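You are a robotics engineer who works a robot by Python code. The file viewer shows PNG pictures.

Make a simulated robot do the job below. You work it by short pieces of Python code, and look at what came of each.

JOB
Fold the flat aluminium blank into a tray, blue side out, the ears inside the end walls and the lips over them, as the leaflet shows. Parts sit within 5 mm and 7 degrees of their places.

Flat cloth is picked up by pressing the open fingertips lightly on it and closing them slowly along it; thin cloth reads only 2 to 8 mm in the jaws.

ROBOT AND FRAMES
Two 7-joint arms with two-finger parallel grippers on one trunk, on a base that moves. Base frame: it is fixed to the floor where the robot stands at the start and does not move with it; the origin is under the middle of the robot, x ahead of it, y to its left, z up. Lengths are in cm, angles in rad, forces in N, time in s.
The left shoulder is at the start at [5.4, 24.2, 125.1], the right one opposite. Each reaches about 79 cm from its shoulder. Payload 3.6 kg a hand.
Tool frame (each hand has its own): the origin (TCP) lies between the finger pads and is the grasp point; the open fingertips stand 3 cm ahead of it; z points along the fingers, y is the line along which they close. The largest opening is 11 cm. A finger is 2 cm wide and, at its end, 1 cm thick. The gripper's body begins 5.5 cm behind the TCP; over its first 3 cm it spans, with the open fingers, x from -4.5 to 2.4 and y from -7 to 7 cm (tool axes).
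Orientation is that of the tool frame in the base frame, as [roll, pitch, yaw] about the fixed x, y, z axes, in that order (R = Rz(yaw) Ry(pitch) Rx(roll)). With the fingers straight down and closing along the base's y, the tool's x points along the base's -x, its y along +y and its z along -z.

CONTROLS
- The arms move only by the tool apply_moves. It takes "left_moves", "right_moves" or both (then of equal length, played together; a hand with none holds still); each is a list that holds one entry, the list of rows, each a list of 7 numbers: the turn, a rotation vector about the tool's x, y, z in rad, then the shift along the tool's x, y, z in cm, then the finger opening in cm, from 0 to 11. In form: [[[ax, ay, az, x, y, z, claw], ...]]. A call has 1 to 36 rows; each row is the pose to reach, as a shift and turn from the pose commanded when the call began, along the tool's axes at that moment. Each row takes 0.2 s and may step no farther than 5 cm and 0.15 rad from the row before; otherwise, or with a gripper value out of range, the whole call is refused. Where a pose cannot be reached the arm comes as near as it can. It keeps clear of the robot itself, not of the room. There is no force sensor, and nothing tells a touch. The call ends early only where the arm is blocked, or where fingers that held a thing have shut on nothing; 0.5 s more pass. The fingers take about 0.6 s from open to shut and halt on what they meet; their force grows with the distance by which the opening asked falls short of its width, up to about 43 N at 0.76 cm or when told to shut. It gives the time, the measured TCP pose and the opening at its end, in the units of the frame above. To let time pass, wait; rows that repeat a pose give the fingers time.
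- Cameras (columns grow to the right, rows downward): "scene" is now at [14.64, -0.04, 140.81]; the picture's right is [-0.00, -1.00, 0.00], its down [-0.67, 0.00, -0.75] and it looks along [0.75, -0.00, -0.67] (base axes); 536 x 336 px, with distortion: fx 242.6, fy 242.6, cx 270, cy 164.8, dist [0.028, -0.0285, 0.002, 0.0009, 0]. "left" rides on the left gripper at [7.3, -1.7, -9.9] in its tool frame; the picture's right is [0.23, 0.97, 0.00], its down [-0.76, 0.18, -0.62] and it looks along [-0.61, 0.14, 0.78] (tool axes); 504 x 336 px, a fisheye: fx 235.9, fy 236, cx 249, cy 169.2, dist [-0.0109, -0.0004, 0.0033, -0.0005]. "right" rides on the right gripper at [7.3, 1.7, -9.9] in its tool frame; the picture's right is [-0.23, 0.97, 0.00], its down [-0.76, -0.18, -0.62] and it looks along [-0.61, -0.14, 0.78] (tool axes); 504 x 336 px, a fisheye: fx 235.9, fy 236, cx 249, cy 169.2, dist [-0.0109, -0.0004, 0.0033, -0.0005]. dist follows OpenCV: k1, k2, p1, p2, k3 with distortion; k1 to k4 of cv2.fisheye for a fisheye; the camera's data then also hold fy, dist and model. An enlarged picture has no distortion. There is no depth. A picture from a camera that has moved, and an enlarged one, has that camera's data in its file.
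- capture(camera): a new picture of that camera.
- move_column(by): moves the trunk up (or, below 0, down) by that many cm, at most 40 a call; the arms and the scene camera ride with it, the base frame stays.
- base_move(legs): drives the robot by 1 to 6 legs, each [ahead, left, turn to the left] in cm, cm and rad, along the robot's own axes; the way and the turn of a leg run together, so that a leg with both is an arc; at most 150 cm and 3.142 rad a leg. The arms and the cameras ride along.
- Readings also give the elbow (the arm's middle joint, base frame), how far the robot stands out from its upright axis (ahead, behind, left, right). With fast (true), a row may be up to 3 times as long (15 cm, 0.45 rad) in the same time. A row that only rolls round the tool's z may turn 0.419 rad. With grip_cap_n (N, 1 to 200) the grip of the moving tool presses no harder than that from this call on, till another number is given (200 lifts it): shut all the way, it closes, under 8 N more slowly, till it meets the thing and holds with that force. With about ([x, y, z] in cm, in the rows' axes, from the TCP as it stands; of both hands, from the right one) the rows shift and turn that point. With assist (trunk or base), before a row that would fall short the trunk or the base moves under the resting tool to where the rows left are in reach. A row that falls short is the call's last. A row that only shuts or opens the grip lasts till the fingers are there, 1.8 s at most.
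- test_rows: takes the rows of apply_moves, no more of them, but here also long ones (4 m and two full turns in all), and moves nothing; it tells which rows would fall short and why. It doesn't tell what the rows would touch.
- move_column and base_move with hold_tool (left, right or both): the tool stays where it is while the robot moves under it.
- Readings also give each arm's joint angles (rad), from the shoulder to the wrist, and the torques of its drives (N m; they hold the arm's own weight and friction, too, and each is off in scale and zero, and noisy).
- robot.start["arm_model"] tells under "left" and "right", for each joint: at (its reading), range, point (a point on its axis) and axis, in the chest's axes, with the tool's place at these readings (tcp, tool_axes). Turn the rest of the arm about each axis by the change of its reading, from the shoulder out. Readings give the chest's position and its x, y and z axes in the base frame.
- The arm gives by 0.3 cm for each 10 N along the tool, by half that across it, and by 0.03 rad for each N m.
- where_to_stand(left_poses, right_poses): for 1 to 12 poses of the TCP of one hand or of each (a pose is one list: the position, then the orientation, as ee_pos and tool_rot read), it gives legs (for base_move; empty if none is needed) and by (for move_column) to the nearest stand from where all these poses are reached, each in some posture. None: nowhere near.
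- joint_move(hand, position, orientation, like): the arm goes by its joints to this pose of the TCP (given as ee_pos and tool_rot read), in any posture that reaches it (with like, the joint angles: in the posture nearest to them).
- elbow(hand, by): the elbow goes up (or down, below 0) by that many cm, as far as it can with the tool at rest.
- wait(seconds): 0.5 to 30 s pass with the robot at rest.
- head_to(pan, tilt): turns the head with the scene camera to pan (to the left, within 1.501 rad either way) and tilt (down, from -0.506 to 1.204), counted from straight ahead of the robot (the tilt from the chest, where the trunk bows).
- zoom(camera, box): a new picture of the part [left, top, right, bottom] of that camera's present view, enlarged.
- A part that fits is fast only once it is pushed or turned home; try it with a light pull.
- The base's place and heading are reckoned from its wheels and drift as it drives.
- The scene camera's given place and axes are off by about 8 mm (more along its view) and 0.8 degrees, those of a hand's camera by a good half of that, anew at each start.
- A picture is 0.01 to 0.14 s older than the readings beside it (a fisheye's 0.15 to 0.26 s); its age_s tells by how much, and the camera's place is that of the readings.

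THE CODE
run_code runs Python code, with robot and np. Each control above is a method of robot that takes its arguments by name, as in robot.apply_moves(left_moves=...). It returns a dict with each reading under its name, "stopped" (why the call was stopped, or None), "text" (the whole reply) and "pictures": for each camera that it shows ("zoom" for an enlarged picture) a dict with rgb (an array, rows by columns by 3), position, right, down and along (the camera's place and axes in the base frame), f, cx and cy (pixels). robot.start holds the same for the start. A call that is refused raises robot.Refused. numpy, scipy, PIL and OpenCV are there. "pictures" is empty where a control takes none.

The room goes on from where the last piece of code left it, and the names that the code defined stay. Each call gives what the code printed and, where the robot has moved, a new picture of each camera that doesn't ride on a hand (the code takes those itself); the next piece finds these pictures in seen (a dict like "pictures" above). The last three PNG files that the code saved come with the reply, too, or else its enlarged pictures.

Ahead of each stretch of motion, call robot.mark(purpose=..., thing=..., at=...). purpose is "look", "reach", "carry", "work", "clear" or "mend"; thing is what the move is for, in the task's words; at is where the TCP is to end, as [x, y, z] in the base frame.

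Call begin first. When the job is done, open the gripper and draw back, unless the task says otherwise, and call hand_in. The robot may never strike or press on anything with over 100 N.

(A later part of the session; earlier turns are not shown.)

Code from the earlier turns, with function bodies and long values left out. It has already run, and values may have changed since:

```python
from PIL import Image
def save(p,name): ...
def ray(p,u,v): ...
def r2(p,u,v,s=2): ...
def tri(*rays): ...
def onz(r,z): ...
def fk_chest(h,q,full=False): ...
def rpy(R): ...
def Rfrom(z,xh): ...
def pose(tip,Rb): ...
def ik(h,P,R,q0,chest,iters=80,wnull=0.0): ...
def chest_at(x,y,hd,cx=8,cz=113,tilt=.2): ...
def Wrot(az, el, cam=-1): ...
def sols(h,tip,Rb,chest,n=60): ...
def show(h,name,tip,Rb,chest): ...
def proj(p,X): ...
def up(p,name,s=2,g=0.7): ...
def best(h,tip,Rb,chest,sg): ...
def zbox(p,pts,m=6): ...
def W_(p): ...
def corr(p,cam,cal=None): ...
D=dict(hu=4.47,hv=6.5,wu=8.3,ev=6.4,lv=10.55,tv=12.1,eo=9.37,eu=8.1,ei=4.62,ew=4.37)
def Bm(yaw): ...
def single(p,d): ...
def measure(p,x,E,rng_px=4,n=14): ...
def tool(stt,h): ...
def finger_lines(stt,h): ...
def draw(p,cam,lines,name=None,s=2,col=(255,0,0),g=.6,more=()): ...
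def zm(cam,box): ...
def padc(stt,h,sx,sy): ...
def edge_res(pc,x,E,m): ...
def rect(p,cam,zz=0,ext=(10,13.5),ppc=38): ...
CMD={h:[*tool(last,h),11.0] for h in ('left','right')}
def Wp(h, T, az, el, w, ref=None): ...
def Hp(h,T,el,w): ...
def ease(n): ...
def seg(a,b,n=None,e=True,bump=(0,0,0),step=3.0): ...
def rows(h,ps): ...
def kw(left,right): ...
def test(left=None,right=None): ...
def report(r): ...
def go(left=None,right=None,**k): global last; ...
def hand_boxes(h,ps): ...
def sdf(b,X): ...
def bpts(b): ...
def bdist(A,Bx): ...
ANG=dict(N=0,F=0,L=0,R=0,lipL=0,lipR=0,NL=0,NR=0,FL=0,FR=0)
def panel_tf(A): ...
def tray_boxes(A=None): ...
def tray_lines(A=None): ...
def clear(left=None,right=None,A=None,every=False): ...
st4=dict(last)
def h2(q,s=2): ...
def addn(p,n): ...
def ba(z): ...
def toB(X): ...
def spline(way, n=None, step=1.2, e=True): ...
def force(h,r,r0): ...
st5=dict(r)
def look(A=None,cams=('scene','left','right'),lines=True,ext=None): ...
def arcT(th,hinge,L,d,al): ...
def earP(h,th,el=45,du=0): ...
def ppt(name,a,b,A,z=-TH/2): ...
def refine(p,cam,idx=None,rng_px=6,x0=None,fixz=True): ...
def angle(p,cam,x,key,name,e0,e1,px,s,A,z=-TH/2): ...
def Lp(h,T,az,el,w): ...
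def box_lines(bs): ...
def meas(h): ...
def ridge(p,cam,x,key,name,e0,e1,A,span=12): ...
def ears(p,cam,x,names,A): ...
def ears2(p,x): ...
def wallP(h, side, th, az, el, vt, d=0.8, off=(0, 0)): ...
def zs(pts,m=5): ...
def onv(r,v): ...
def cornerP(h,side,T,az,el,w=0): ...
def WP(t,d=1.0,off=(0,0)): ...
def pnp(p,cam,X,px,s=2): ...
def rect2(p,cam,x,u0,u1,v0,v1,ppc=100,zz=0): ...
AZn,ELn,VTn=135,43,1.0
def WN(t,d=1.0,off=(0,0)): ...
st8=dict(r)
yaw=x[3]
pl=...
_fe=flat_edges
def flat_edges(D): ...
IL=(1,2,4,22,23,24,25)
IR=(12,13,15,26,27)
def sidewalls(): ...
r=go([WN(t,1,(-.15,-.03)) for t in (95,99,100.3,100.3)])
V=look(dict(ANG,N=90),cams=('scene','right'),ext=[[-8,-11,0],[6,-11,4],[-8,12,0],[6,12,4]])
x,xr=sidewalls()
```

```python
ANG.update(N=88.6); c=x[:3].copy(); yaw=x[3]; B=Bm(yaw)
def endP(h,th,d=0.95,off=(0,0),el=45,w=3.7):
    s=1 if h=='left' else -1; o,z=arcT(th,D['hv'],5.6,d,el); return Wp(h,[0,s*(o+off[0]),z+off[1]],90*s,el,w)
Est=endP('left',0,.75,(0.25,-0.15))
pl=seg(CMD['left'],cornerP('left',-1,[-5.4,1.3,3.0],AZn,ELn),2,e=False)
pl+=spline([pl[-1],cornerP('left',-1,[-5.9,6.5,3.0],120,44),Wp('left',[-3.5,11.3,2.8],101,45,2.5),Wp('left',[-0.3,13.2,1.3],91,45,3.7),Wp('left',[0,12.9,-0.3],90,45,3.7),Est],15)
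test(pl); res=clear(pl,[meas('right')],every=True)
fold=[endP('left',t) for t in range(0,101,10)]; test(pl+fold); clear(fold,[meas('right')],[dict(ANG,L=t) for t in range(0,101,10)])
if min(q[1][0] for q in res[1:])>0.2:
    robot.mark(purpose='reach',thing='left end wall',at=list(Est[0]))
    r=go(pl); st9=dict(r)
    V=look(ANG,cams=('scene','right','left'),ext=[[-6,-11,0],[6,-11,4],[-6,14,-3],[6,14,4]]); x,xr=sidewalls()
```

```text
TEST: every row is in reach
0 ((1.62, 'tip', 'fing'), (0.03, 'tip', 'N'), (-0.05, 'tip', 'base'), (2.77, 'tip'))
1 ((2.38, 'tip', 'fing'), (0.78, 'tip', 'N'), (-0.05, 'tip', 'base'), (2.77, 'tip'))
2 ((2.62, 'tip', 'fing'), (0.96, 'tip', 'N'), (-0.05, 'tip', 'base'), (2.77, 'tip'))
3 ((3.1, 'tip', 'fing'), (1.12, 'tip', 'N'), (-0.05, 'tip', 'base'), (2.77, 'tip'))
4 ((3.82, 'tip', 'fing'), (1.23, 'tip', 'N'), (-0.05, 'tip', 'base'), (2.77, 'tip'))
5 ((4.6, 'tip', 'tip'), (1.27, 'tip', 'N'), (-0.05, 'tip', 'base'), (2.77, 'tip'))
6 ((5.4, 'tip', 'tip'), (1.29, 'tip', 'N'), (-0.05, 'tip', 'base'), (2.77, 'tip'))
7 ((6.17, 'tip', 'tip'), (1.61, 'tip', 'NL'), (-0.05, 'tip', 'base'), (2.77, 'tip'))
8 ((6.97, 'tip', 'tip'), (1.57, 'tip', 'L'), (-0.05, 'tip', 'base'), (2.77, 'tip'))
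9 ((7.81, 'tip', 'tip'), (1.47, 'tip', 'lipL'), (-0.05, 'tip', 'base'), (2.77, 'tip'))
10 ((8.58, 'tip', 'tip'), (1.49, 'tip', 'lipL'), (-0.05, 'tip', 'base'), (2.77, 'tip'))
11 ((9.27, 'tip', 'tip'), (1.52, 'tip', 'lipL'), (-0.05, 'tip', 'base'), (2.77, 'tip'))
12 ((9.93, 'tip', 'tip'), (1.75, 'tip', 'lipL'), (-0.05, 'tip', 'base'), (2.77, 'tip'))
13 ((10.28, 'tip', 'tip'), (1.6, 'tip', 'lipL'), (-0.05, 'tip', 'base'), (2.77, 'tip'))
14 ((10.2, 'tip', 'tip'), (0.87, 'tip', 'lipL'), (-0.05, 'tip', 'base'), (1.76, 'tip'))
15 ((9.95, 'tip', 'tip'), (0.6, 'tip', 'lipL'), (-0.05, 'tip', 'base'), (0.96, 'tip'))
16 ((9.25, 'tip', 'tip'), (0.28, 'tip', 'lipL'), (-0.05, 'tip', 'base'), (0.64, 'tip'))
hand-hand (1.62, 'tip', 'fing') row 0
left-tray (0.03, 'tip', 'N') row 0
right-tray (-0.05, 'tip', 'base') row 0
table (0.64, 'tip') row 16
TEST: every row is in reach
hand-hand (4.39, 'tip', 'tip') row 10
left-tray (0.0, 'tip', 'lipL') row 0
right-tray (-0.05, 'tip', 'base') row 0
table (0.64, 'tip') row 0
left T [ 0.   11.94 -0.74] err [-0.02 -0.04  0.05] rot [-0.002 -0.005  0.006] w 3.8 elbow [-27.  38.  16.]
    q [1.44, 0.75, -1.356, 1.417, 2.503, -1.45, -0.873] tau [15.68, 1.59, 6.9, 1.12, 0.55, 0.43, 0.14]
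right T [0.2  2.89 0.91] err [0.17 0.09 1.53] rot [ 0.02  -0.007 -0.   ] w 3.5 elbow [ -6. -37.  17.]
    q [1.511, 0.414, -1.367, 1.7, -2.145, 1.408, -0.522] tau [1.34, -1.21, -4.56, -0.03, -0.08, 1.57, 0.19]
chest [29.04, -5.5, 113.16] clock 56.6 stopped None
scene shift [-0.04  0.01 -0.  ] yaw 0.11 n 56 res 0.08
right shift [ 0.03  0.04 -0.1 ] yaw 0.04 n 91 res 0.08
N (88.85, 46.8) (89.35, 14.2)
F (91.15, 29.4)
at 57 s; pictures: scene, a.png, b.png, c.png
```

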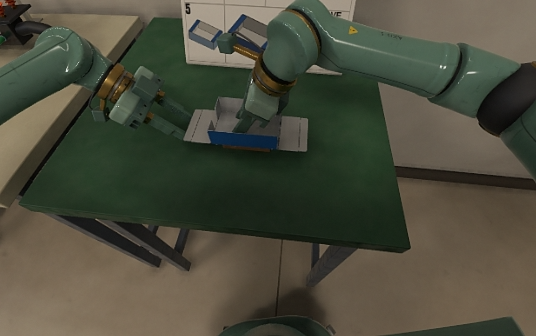

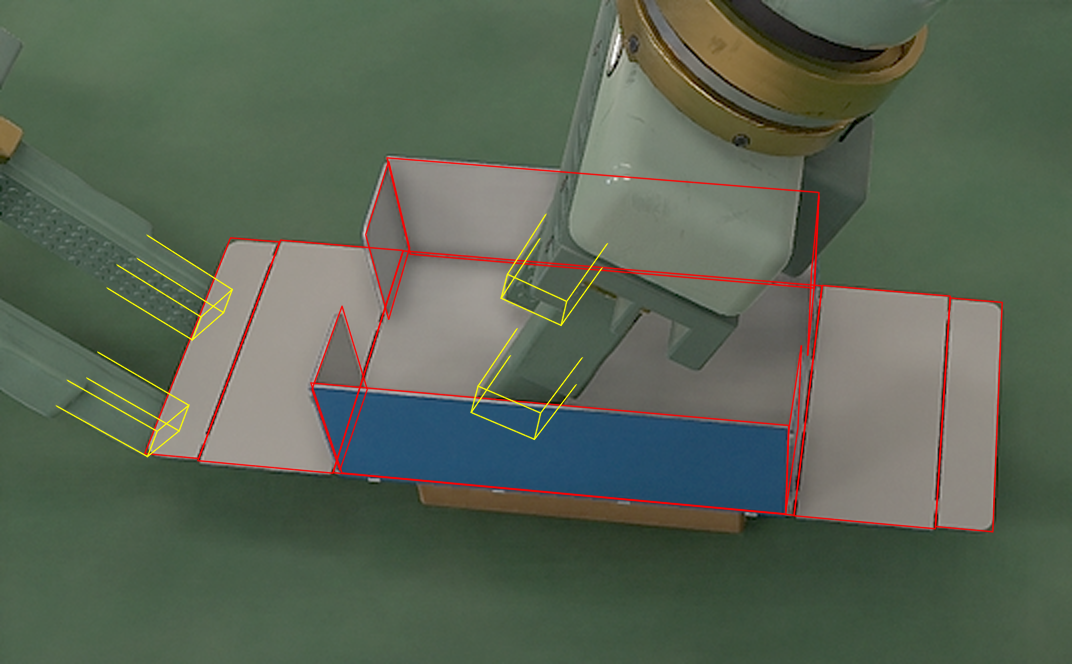

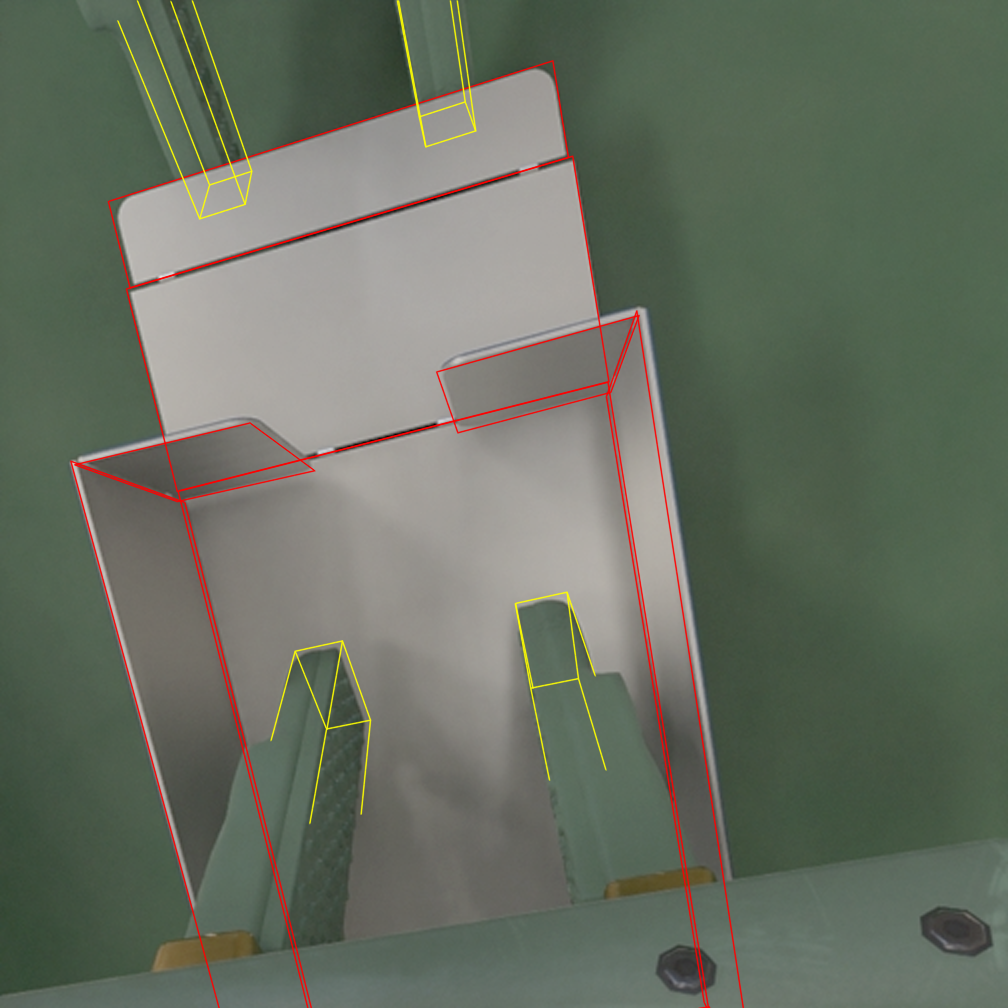

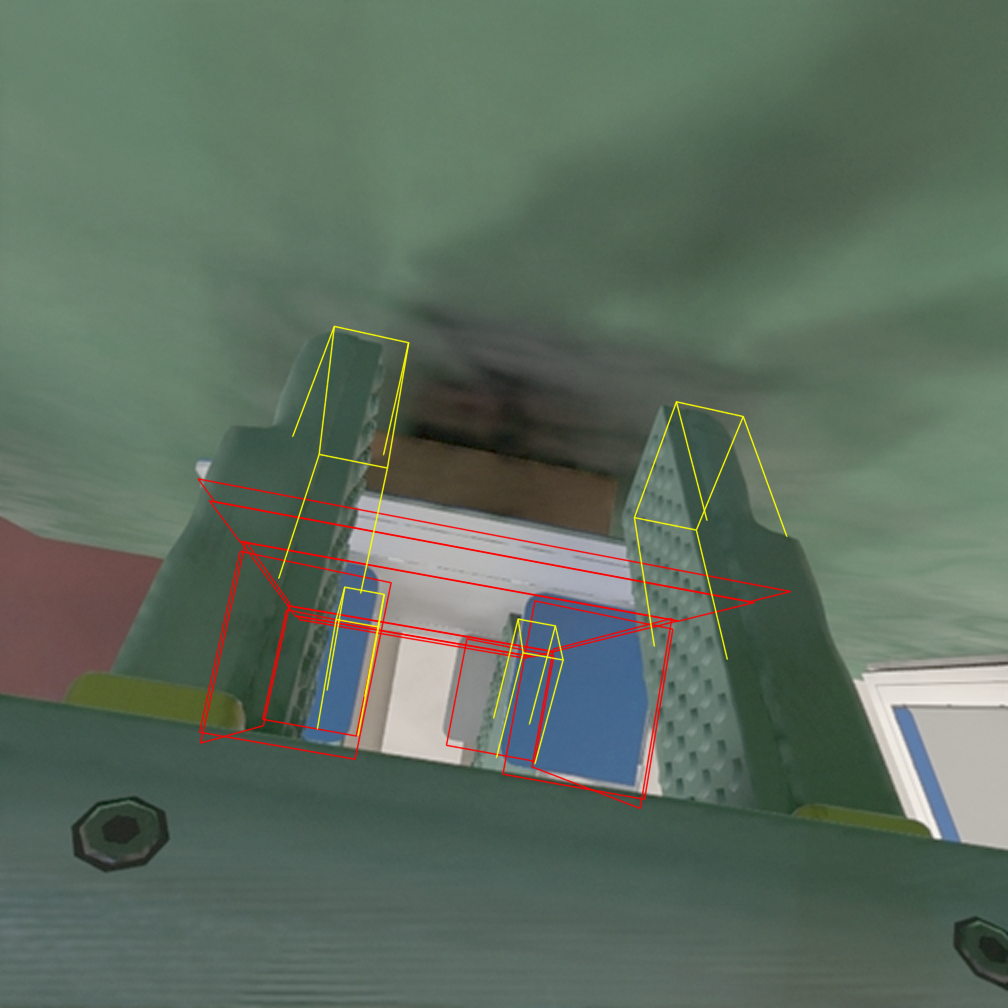

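```python
ANG.update(N=89); c=x[:3].copy(); yaw=x[3]; B=Bm(yaw)
pl=[endP('left',0,.75),endP('left',4,.8),endP('left',11,.85),endP('left',19,.9)]+[endP('left',t,1.0) for t in (28,37,46,55)]+[endP('left',t,1.1) for t in (64,73,81,87,90.5,91.5,91.5)]
test(pl)
robot.mark(purpose='work',thing='left end wall',at=list(pl[-1][0]))
r=go(pl); print(force('right',r,st4),force('left',r,st9))
ANG.update(L=90)
V=look(ANG,cams=('scene','right'),ext=[[-5,-12,0],[5,-12,4],[-5,8,0],[5,8,6]])
x=refine(V['scene'],'scene',idx=IR); print(ridge(V['scene'],'scene',x,'L','lipL',(-3.5,D['tv']),(3.5,D['tv']),ANG))
```

```text
TEST: every row is in reach
left T [-0.13  6.89  4.61] err [-0.14  0.28  0.17] rot [ 0.002 -0.007  0.004] w 3.8 elbow [-25.  37.  19.]
    q [1.56, 0.705, -1.386, 1.536, 2.482, -1.403, -0.691] tau [15.46, -1.68, 7.56, 2.25, 1.19, 1.07, 0.18]
right T [0.22 2.86 0.9 ] err [0.16 0.08 1.53] rot [ 0.014 -0.004  0.002] w 3.5 elbow [ -6. -37.  17.]
    q [1.515, 0.414, -1.367, 1.7, -2.142, 1.414, -0.524] tau [1.27, -1.11, -4.37, -0.55, -0.22, 1.25, 0.15]
chest [29.09, -5.48, 113.17] clock 59.7 stopped None
[ -0.2   2.4 -26.3] [ 0.9 -5.8 -0.1]
scene shift [-0.03 -0.02  0.  ] yaw -0.01 n 56 res 0.08
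(88.5, 35.4)
at 60 s; pictures: scene, a.png, b.png
```

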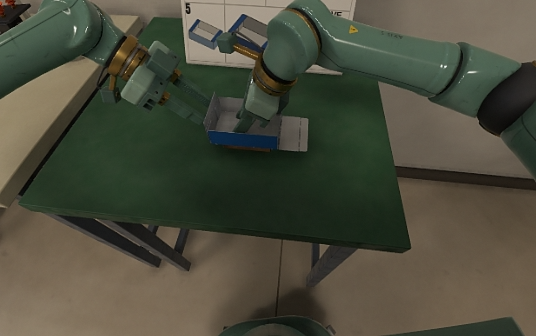

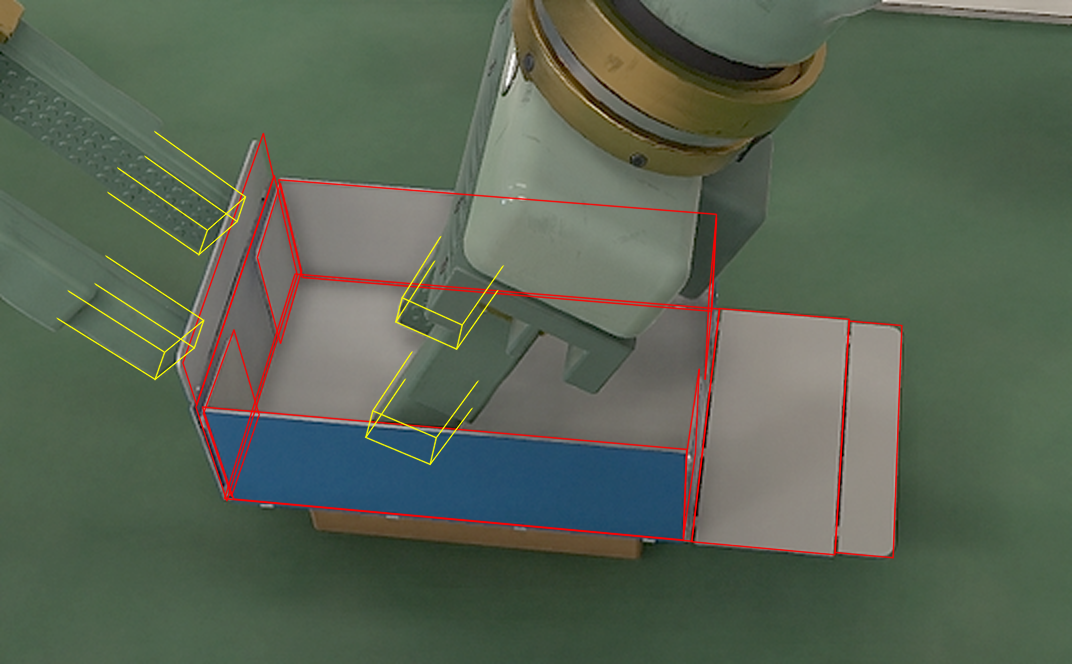

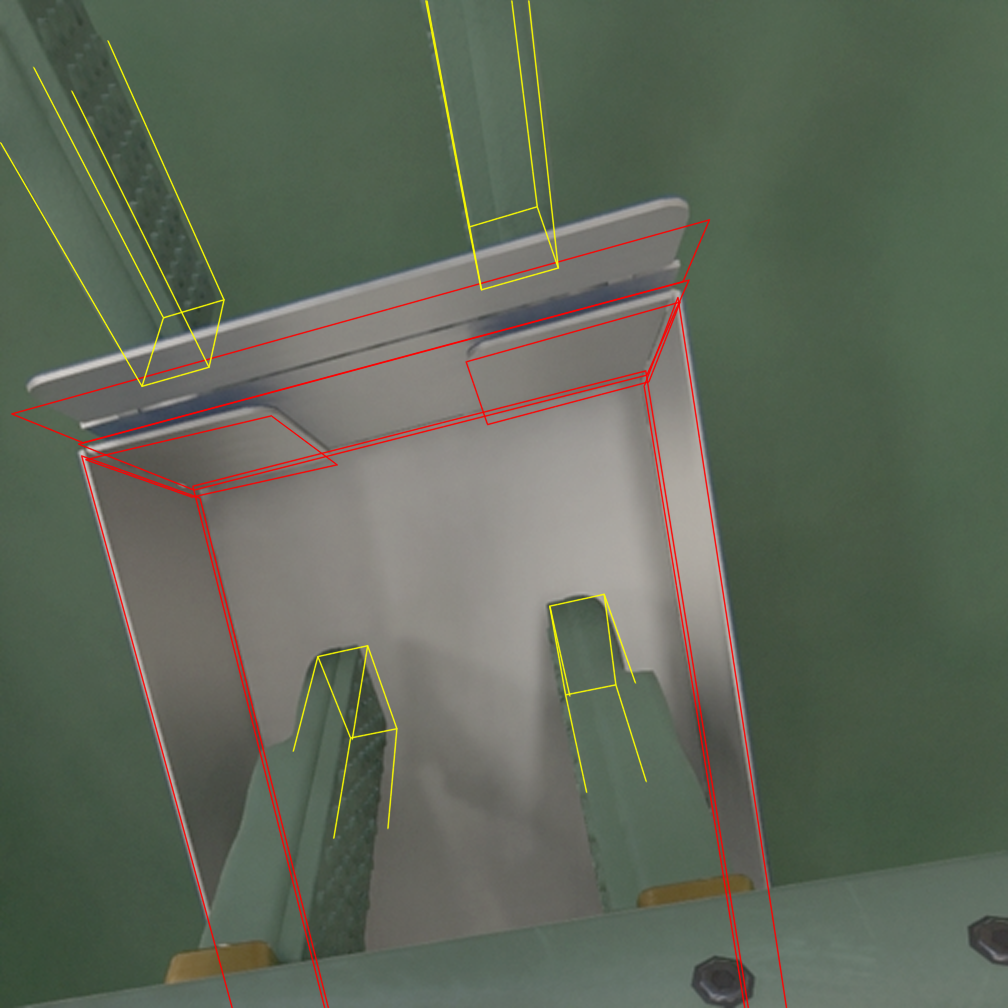

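```python
r=go([endP('left',t,1.1) for t in (94,96,96)]); print(force('right',r,st4),force('left',r,st9))
V=look(ANG,cams=('scene','right'),ext=[[-5,-12,0],[5,-12,4],[-5,8,0],[5,8,6]],lines=False)
x=refine(V['scene'],'scene',idx=IR); print(ridge(V['scene'],'scene',x,'L','lipL',(-3.5,D['tv']),(3.5,D['tv']),ANG))
```

```text
left T [0.01 6.63 4.65] err [-0.01  0.37  0.23] rot [ 0.002 -0.007  0.004] w 3.8 elbow [-25.  36.  19.]
    q [1.56, 0.7, -1.386, 1.538, 2.478, -1.4, -0.686] tau [14.18, -3.89, 7.15, 2.74, 1.21, 1.52, 0.19]
right T [0.21 2.85 0.91] err [0.15 0.08 1.54] rot [ 0.012 -0.004  0.002] w 3.5 elbow [ -6. -37.  17.]
    q [1.517, 0.414, -1.367, 1.7, -2.142, 1.414, -0.524] tau [1.35, -1.73, -4.34, -0.49, -0.08, 1.14, 0.19]
chest [29.07, -5.45, 113.18] clock 60.4 stopped None
[ -0.6   3.5 -26.3] [  3.1 -10.6  -3. ]
scene shift [-0.04 -0.01 -0.  ] yaw 0.04 n 56 res 0.08
(91.5, 35.1)
at 60 s; pictures: scene, a.png, b.png
```

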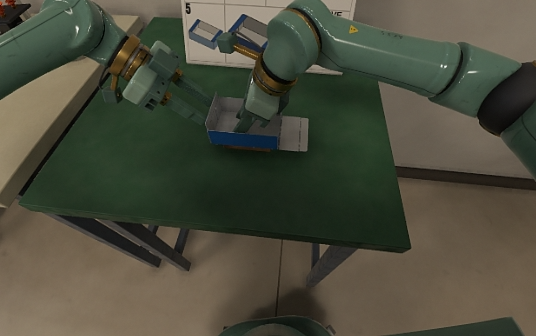

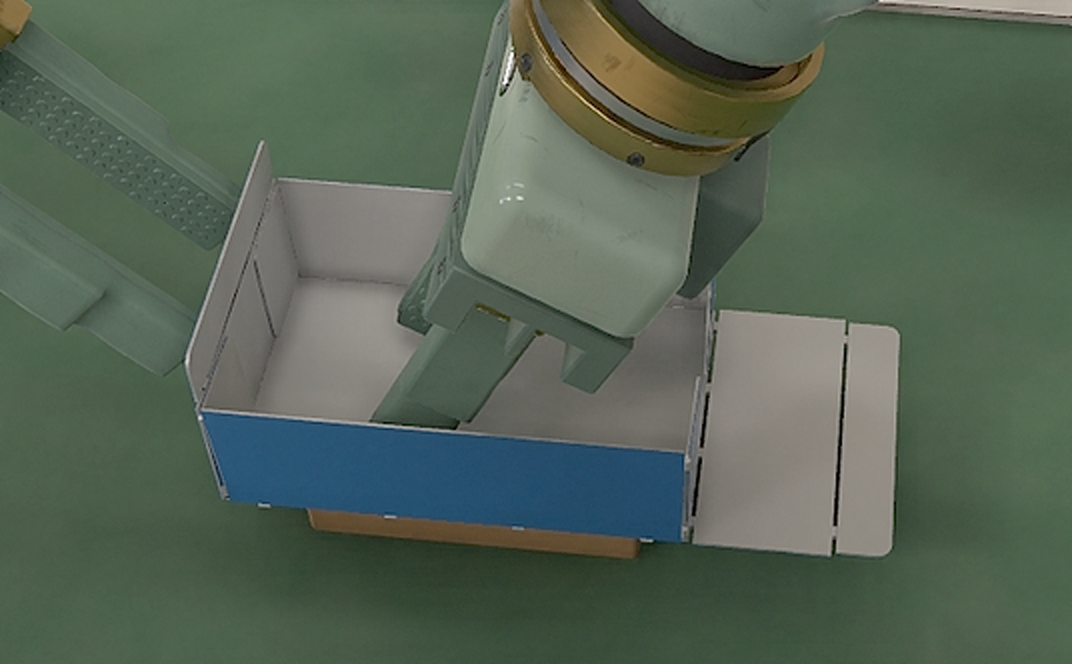

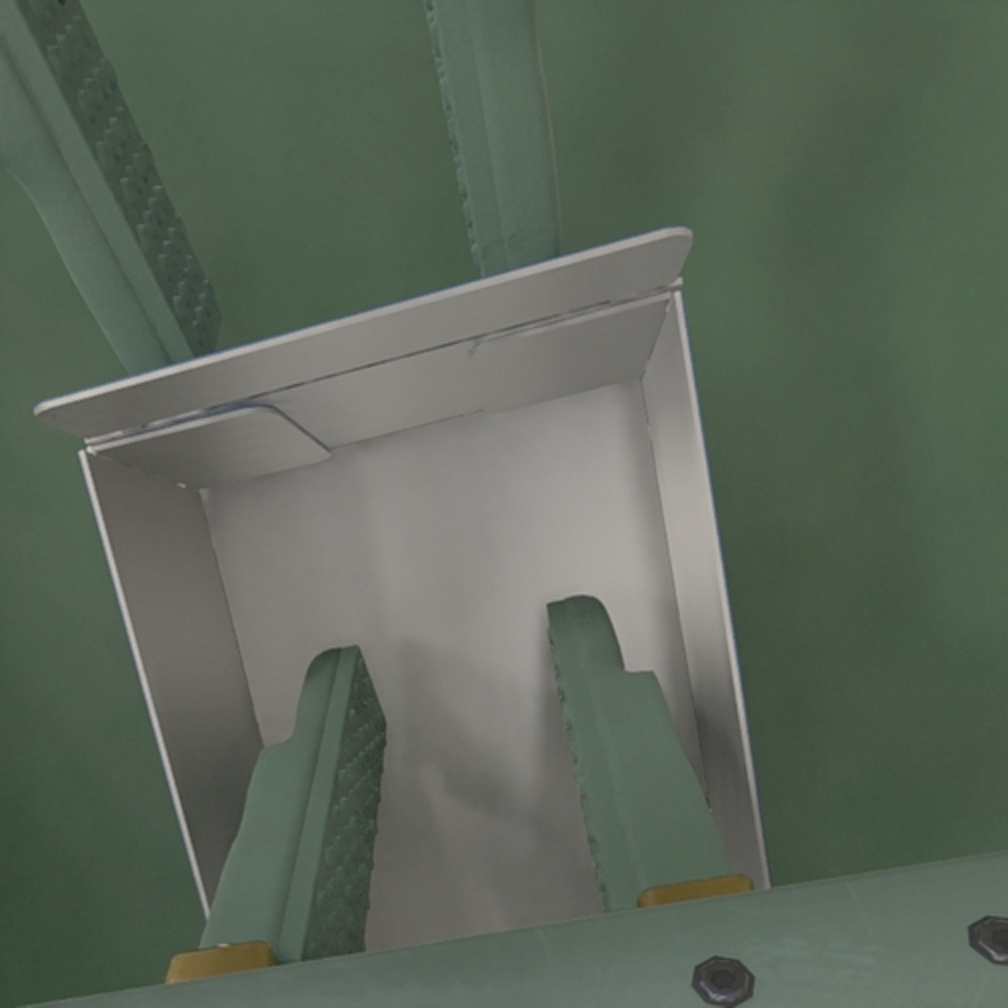

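```python
ANG.update(L=91.3); c=x[:3].copy(); yaw=x[3]; B=Bm(yaw)
Lhold=Hp('left',[0,-1,-1.5],64,3.7); EstR=endP('right',0,.75,(0.3,-0.15))
pl=seg(CMD['left'],Wp('left',[0,7.3,4.7],90,45,3.7),2,e=False)
pl+=spline([pl[-1],Lp('left',[0,8.3,5.9],90,47,3.7),Lp('left',[0,6.2,6.7],90,52,3.7),Lp('left',[0,2.0,5.2],90,60,3.7),Lp('left',[0,-0.7,1.8],90,64,3.7),Hp('left',[0,-1,0.3],64,3.7),Lhold],18)
pr=[list(CMD['right'])]*2+spline([CMD['right'],Hp('right',[0,1,0.5],62,3.7),Lp('right',[0,-1.2,3.9],-90,59,3.7),Lp('right',[0,-6.3,5.0],-90,52,3.7),Lp('right',[0,-11.8,2.8],-90,46,3.7),Wp('right',[0,-13.2,1.3],-90,45,3.7),Wp('right',[0,-12.9,-0.3],-90,45,3.7),EstR],20)
test(pl,pr); res=clear(pl,pr,every=True)
def wallsonly(h,ps): return min(bdist(hand_boxes(h,q),[b for b in tray_boxes() if b[0]!='base']) for q in ps)
print(wallsonly('left',pl[1:]),wallsonly('right',pr[:-1]))
```

```text
TEST: every row is in reach
0 ((5.81, 'body', 'cam'), (0.16, 'tip', 'lipL'), (-0.49, 'tip', 'base'), (1.25, 'tip'))
1 ((6.3, 'body', 'cam'), (0.69, 'tip', 'lipL'), (-0.49, 'tip', 'base'), (1.25, 'tip'))
2 ((6.25, 'body', 'cam'), (0.68, 'tip', 'lipL'), (-0.44, 'tip', 'base'), (1.97, 'tip'))
3 ((6.09, 'body', 'cam'), (0.89, 'tip', 'lipL'), (-0.03, 'tip', 'base'), (2.82, 'tip'))
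4 ((5.87, 'body', 'cam'), (1.29, 'tip', 'lipL'), (0.92, 'tip', 'base'), (3.77, 'tip'))
5 ((5.96, 'tip', 'tip'), (1.44, 'tip', 'lipL'), (1.12, 'fing', 'F'), (4.88, 'tip'))
6 ((5.43, 'tip', 'tip'), (1.14, 'tip', 'lipL'), (1.47, 'tip', 'F'), (5.99, 'tip'))
7 ((4.91, 'tip', 'tip'), (1.25, 'tip', 'lipL'), (1.47, 'tip', 'F'), (6.76, 'tip'))
8 ((4.56, 'tip', 'tip'), (1.85, 'tip', 'lipL'), (1.53, 'tip', 'F'), (7.22, 'tip'))
9 ((4.48, 'tip', 'tip'), (2.59, 'tip', 'lipL'), (1.68, 'tip', 'F'), (7.59, 'tip'))
10 ((4.77, 'tip', 'tip'), (2.23, 'tip', 'F'), (1.61, 'tip', 'NR'), (7.82, 'tip'))
11 ((5.3, 'tip', 'tip'), (1.83, 'tip', 'F'), (1.19, 'tip', 'NR'), (7.81, 'tip'))
12 ((5.94, 'tip', 'tip'), (1.51, 'tip', 'F'), (1.72, 'tip', 'NR'), (7.13, 'tip'))
13 ((6.65, 'tip', 'tip'), (1.47, 'tip', 'F'), (2.25, 'tip', 'NR'), (6.22, 'tip'))
14 ((7.44, 'tip', 'tip'), (1.38, 'fing', 'F'), (3.1, 'tip', 'NR'), (5.26, 'tip'))
15 ((8.3, 'tip', 'tip'), (0.97, 'fing', 'F'), (2.56, 'tip', 'lipR'), (4.35, 'tip'))
16 ((9.33, 'tip', 'tip'), (0.57, 'tip', 'base'), (2.05, 'tip', 'lipR'), (3.42, 'tip'))
17 ((10.21, 'tip', 'tip'), (-0.17, 'tip', 'base'), (1.98, 'tip', 'lipR'), (2.61, 'tip'))
18 ((10.48, 'tip', 'tip'), (-0.39, 'tip', 'base'), (1.53, 'tip', 'lipR'), (1.91, 'tip'))
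19 ((10.29, 'tip', 'tip'), (-0.39, 'tip', 'base'), (0.81, 'tip', 'lipR'), (1.35, 'tip'))
20 ((9.93, 'tip', 'tip'), (-0.39, 'tip', 'base'), (0.6, 'tip', 'lipR'), (0.95, 'tip'))
21 ((9.24, 'tip', 'tip'), (-0.39, 'tip', 'base'), (0.32, 'tip', 'lipR'), (0.64, 'tip'))
hand-hand (4.48, 'tip', 'tip') row 9
left-tray (-0.39, 'tip', 'base') row 18
right-tray (-0.49, 'tip', 'base') row 0
table (0.64, 'tip') row 21
(0.68, 'tip', 'lipL') (0.32, 'body', 'N')
at 60 s; pictures: scene
```

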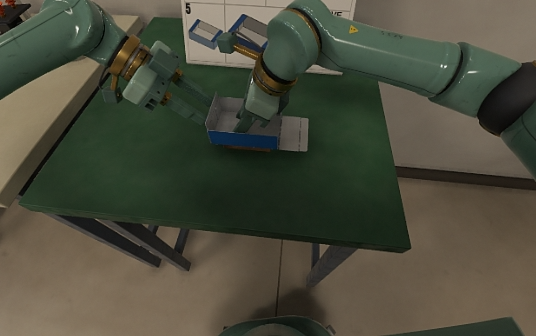

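```python
robot.mark(purpose='reach',thing='right end wall',at=list(EstR[0]))
r=go(pl,pr); st10=dict(r); print(force('left',r,st5))
V=look(ANG,cams=('scene','right'),ext=[[-5,-14,0],[5,-14,4],[-5,8,0],[5,8,6]])
x=refine(V['scene'],'scene',idx=IR); xr=refine(V['right'],'right',idx=IR+(28,29),fixz=False)
print(ridge(V['scene'],'scene',x,'L','lipL',(-4,D['tv']),(-2,D['tv']),ANG),ridge(V['right'],'right',xr,'N','N',(-D['wu'],-1),(-D['wu'],-5),ANG),ridge(V['right'],'right',xr,'F','F',(D['wu'],-1),(D['wu'],-5),ANG))
```

```text
left T [ 0.13 -2.74  0.93] err [0.12 0.09 1.51] rot [-0.016 -0.005  0.002] w 3.8 elbow [-19.  30.  21.]
    q [1.696, 0.4, -1.581, 1.55, 2.178, -1.36, -0.309] tau [3.73, 0.9, -4.18, -0.38, -1.39, -1.88, 0.1]
right T [ -0.1  -12.01  -0.78] err [-0.09  0.02  0.02] rot [-0.002 -0.002  0.004] w 3.5 elbow [-14. -53.  13.]
    q [1.143, 0.967, -1.108, 1.988, -1.838, 1.101, -0.843] tau [11.12, 1.9, 4.96, 2.15, 0.23, -0.51, 0.3]
chest [29.11, -5.52, 113.17] clock 65.9 stopped None
[  2.9  -1.6 -30.5]
scene shift [ 0.04 -0.04 -0.  ] yaw 0.06 n 63 res 0.08
right shift [0.02 0.12 0.08] yaw -0.03 n 89 res 0.08
(91.55, 19.7) (77.0, 0.0) (79.4, 0.0)
at 66 s; pictures: scene, a.png, b.png
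```

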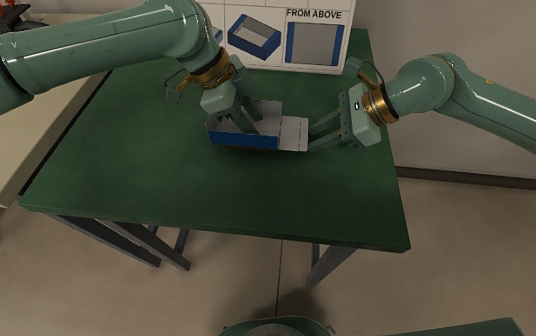

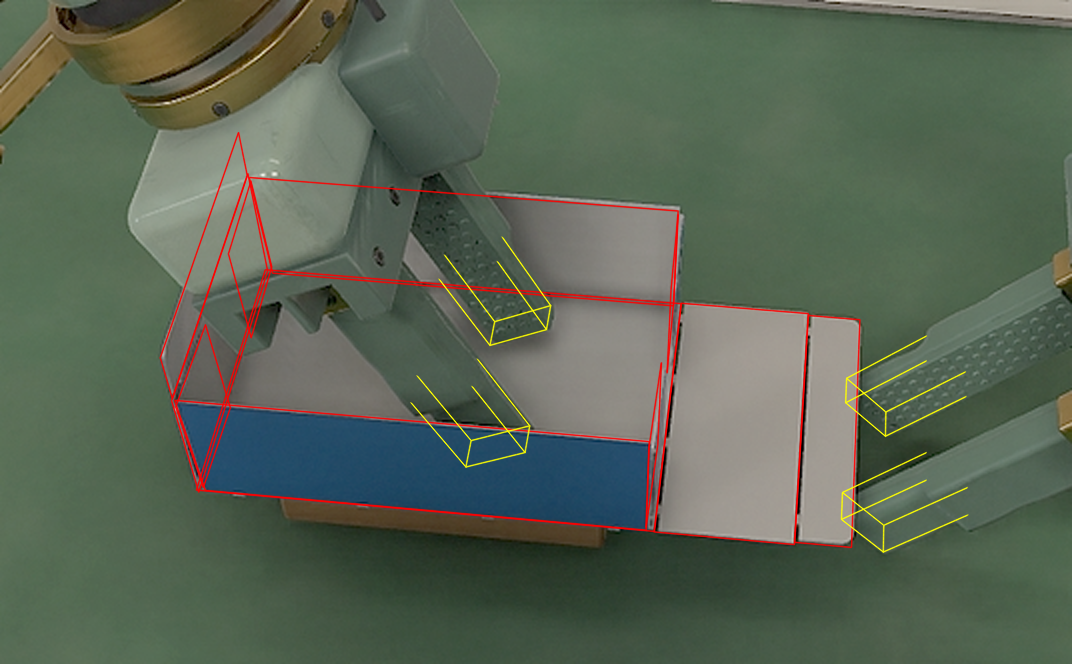

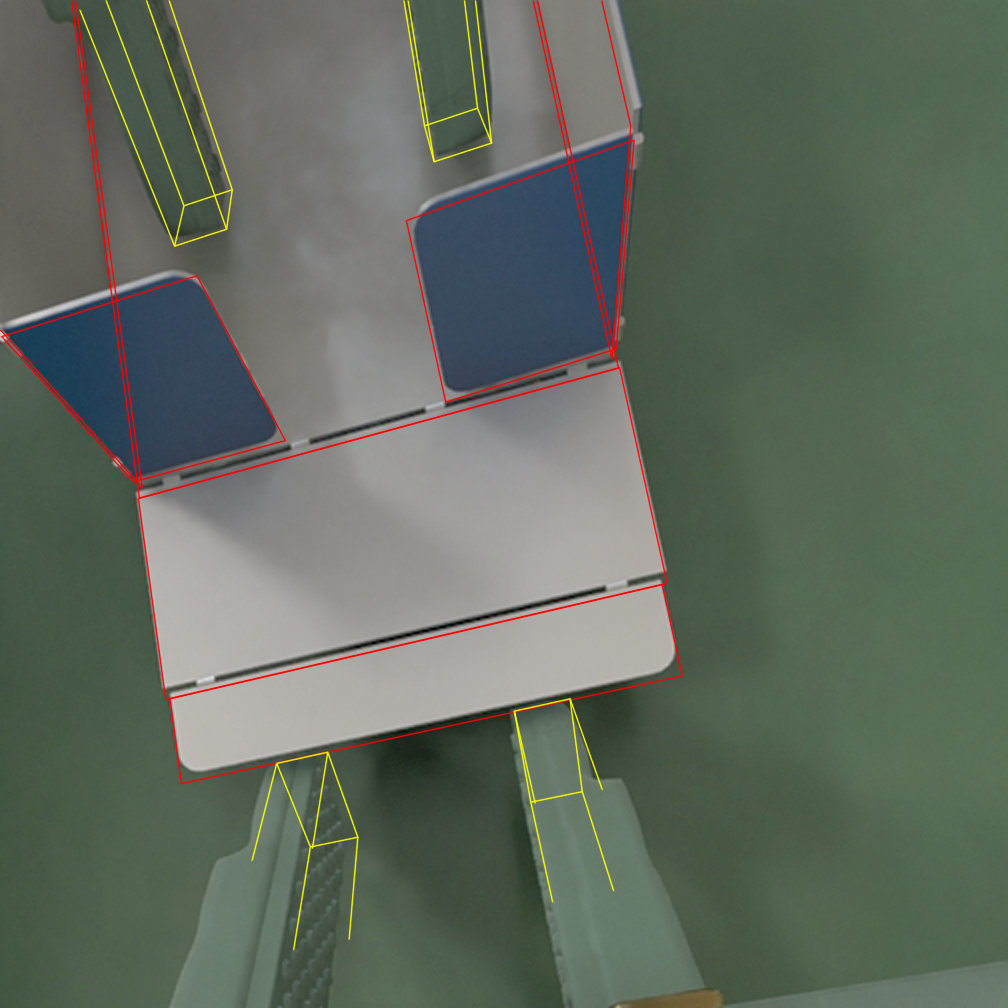

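```python
c=x[:3].copy(); yaw=x[3]; B=Bm(yaw)
pr=[endP('right',0,.75,(-.1,0)),endP('right',4,.8,(-.15,0)),endP('right',11,.85,(-.15,0)),endP('right',19,.9,(-.15,0))]+[endP('right',t,1.0,(-.1,0)) for t in (28,37,46,55)]+[endP('right',t,1.1) for t in (64,73,81,87,92,94.5,95.3,95.3)]
test(None,pr)
robot.mark(purpose='work',thing='right end wall',at=list(pr[-1][0]))
r=go(None,pr); print(force('left',r,st5),force('right',r,st10))
ANG.update(R=90)
V=look(ANG,cams=('scene','right'),ext=[[-5,-10,0],[5,-10,6],[-5,8,0],[5,8,6]])
print(ridge(V['scene'],'scene',np.r_[c,yaw],'R','lipR',(-3.5,-D['tv']),(3.5,-D['tv']),ANG))
```

```text
TEST: every row is in reach
left T [ 0.09 -2.67  0.92] err [0.11 0.11 1.51] rot [-0.014 -0.006  0.003] w 3.8 elbow [-19.  30.  21.]
    q [1.698, 0.4, -1.583, 1.552, 2.178, -1.361, -0.307] tau [4.46, 0.02, -3.59, -0.11, -1.16, -1.42, 0.12]
right T [ 0.13 -6.64  4.46] err [ 0.12 -0.32  0.06] rot [-0.007 -0.003 -0.002] w 3.5 elbow [-11. -49.  14.]
    q [1.302, 0.81, -1.117, 1.976, -1.93, 1.223, -0.674] tau [13.28, -3.62, 5.57, 2.74, 0.28, -1.33, 0.39]
chest [29.14, -5.47, 113.36] clock 69.2 stopped None
[  3.4  -3.5 -29.5] [1.  9.2 0.1]
(90.75, 40.0)
at 69 s; pictures: scene, a.png, b.png
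```

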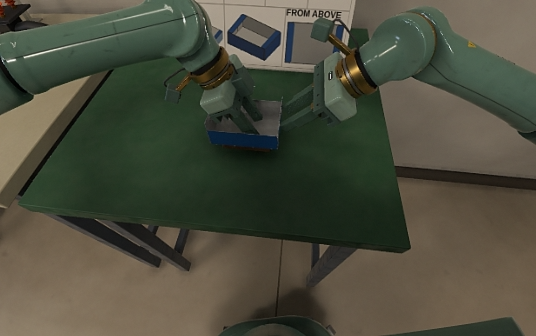

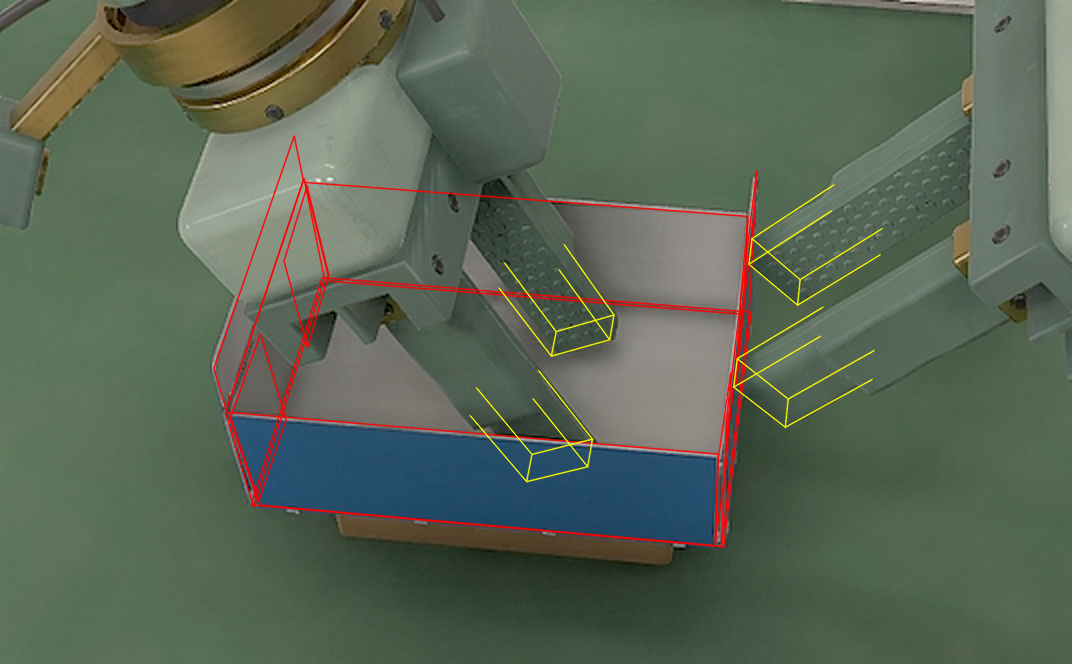

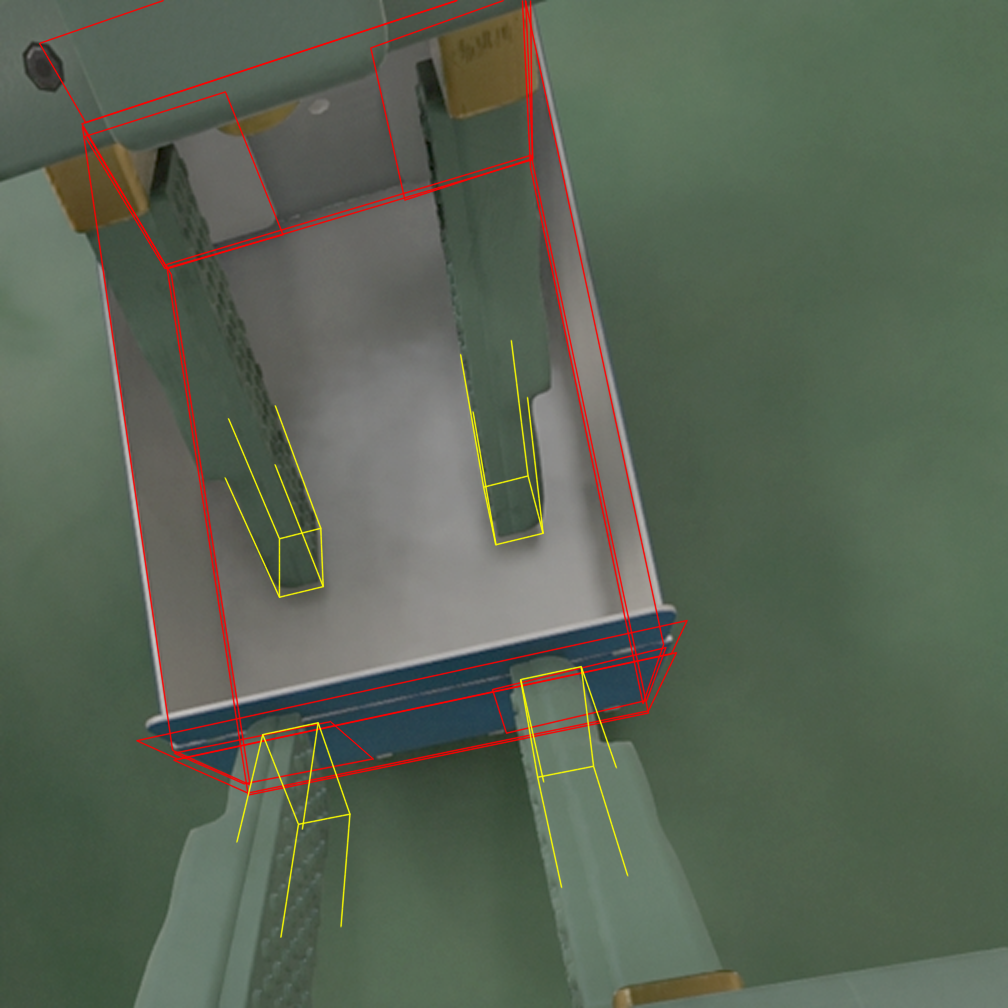

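```python
ANG.update(R=90.8)
def lipP(h,ph,d=0.55,ff=1.0,off=(0,0),el=45):
    s=1 if h=='left' else -1; t=np.radians(ph); a=np.radians(max(ph,el))
    E=np.array([6.57,3.93])+1.6*np.array([-np.sin(t),np.cos(t)])+.06*np.array([np.cos(t),np.sin(t)])
    o,z=E-d*np.array([-np.sin(a),np.cos(a)])+ff*np.array([-.3*np.cos(t),-.55*np.sin(t)])+off
    return Lp(h,[0,s*o,z],90*s,el,3.7)
pr=spline([CMD['right'],Wp('right',[0,-7.15,4.7],-90,45,3.7),Wp('right',[0,-7.05,6.0],-90,45,3.7),lipP('right',0,ff=0,off=(.35,.05))],6)
pr2=[lipP('right',t) for t in (0,10,22,34,45,50,50)]
test(None,pr+pr2); res=clear([meas('left')],pr+pr2+[lipP('right',90)],every=True)
robot.mark(purpose='work',thing='right lip',at=list(lipP('right',90)[0]))
r=go(None,pr+pr2); print(force('left',r,st5),force('right',r,st10))
ANG.update(lipR=48)
p=zs([[5,-2,7],[-5,-2,0],[5,-10,7],[-5,-10,0]]); a=[draw(p,'scene',l,s=3)[:,450:1150] for l in ([],tray_lines())]; Image.fromarray(np.hstack(a)).save('a.png')
pR=zm('right',[130,40,380,220]); draw(pR,'right',[],'b.png')
print(ridge(p,'scene',np.r_[c,yaw],'lipR','lipR',(-1.2,-D['tv']),(1.5,-D['tv']),ANG,span=30))
```

```text
TEST: every row is in reach
0 ((5.34, 'tip', 'tip'), (0.0, 'tip', 'base'), (0.19, 'tip', 'lipR'), (2.85, 'tip'))
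1 ((5.73, 'tip', 'tip'), (0.0, 'tip', 'base'), (0.49, 'tip', 'lipR'), (2.85, 'tip'))
2 ((6.04, 'tip', 'tip'), (0.0, 'tip', 'base'), (0.46, 'tip', 'lipR'), (2.85, 'tip'))
3 ((6.19, 'tip', 'tip'), (0.0, 'tip', 'base'), (0.66, 'tip', 'lipR'), (2.85, 'tip'))
4 ((5.75, 'body', 'tip'), (0.0, 'tip', 'base'), (0.52, 'tip', 'lipR'), (2.85, 'tip'))
5 ((5.28, 'body', 'tip'), (0.0, 'tip', 'base'), (0.27, 'tip', 'lipR'), (2.85, 'tip'))
6 ((4.84, 'body', 'tip'), (0.0, 'tip', 'base'), (-0.23, 'tip', 'lipR'), (2.85, 'tip'))
7 ((4.59, 'fing', 'tip'), (0.0, 'tip', 'base'), (-0.3, 'tip', 'lipR'), (2.85, 'tip'))
8 ((4.23, 'fing', 'tip'), (0.0, 'tip', 'base'), (-0.22, 'tip', 'lipR'), (2.85, 'tip'))
9 ((3.88, 'fing', 'tip'), (0.0, 'tip', 'base'), (-0.2, 'tip', 'lipR'), (2.85, 'tip'))
10 ((3.57, 'fing', 'tip'), (0.0, 'tip', 'base'), (-0.24, 'tip', 'lipR'), (2.85, 'tip'))
11 ((3.49, 'fing', 'tip'), (0.0, 'tip', 'base'), (-0.28, 'tip', 'lipR'), (2.85, 'tip'))
12 ((3.49, 'fing', 'tip'), (0.0, 'tip', 'base'), (-0.28, 'tip', 'lipR'), (2.85, 'tip'))
13 ((3.05, 'fing', 'tip'), (0.0, 'tip', 'base'), (-0.36, 'tip', 'lipR'), (2.85, 'tip'))
hand-hand (3.05, 'fing', 'tip') row 13
left-tray (0.0, 'tip', 'base') row 0
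right-tray (-0.36, 'tip', 'lipR') row 13
table (2.85, 'tip') row 0
left T [ 0.08 -2.66  0.92] err [0.1  0.13 1.51] rot [-0.014 -0.006  0.004] w 3.8 elbow [-19.  29.  22.]
    q [1.698, 0.4, -1.583, 1.55, 2.176, -1.361, -0.309] tau [3.79, -0.47, -3.53, 0.02, -1.03, -1.58, 0.07]
right T [-0.04 -4.27  6.03] err [-0.05 -0.08  0.39] rot [-0.    -0.005 -0.001] w 3.5 elbow [-10. -47.  15.]
    q [1.344, 0.742, -1.122, 1.953, -1.958, 1.244, -0.625] tau [8.23, -2.45, 2.07, 1.32, -0.08, -0.32, 0.29]
chest [29.09, -5.43, 113.38] clock 71.9 stopped None
[  2.4  -3.4 -29.7] [ 1.   8.9 -9.4]
(54.0, 1.5)
at 72 s; pictures: scene, a.png, b.png
```

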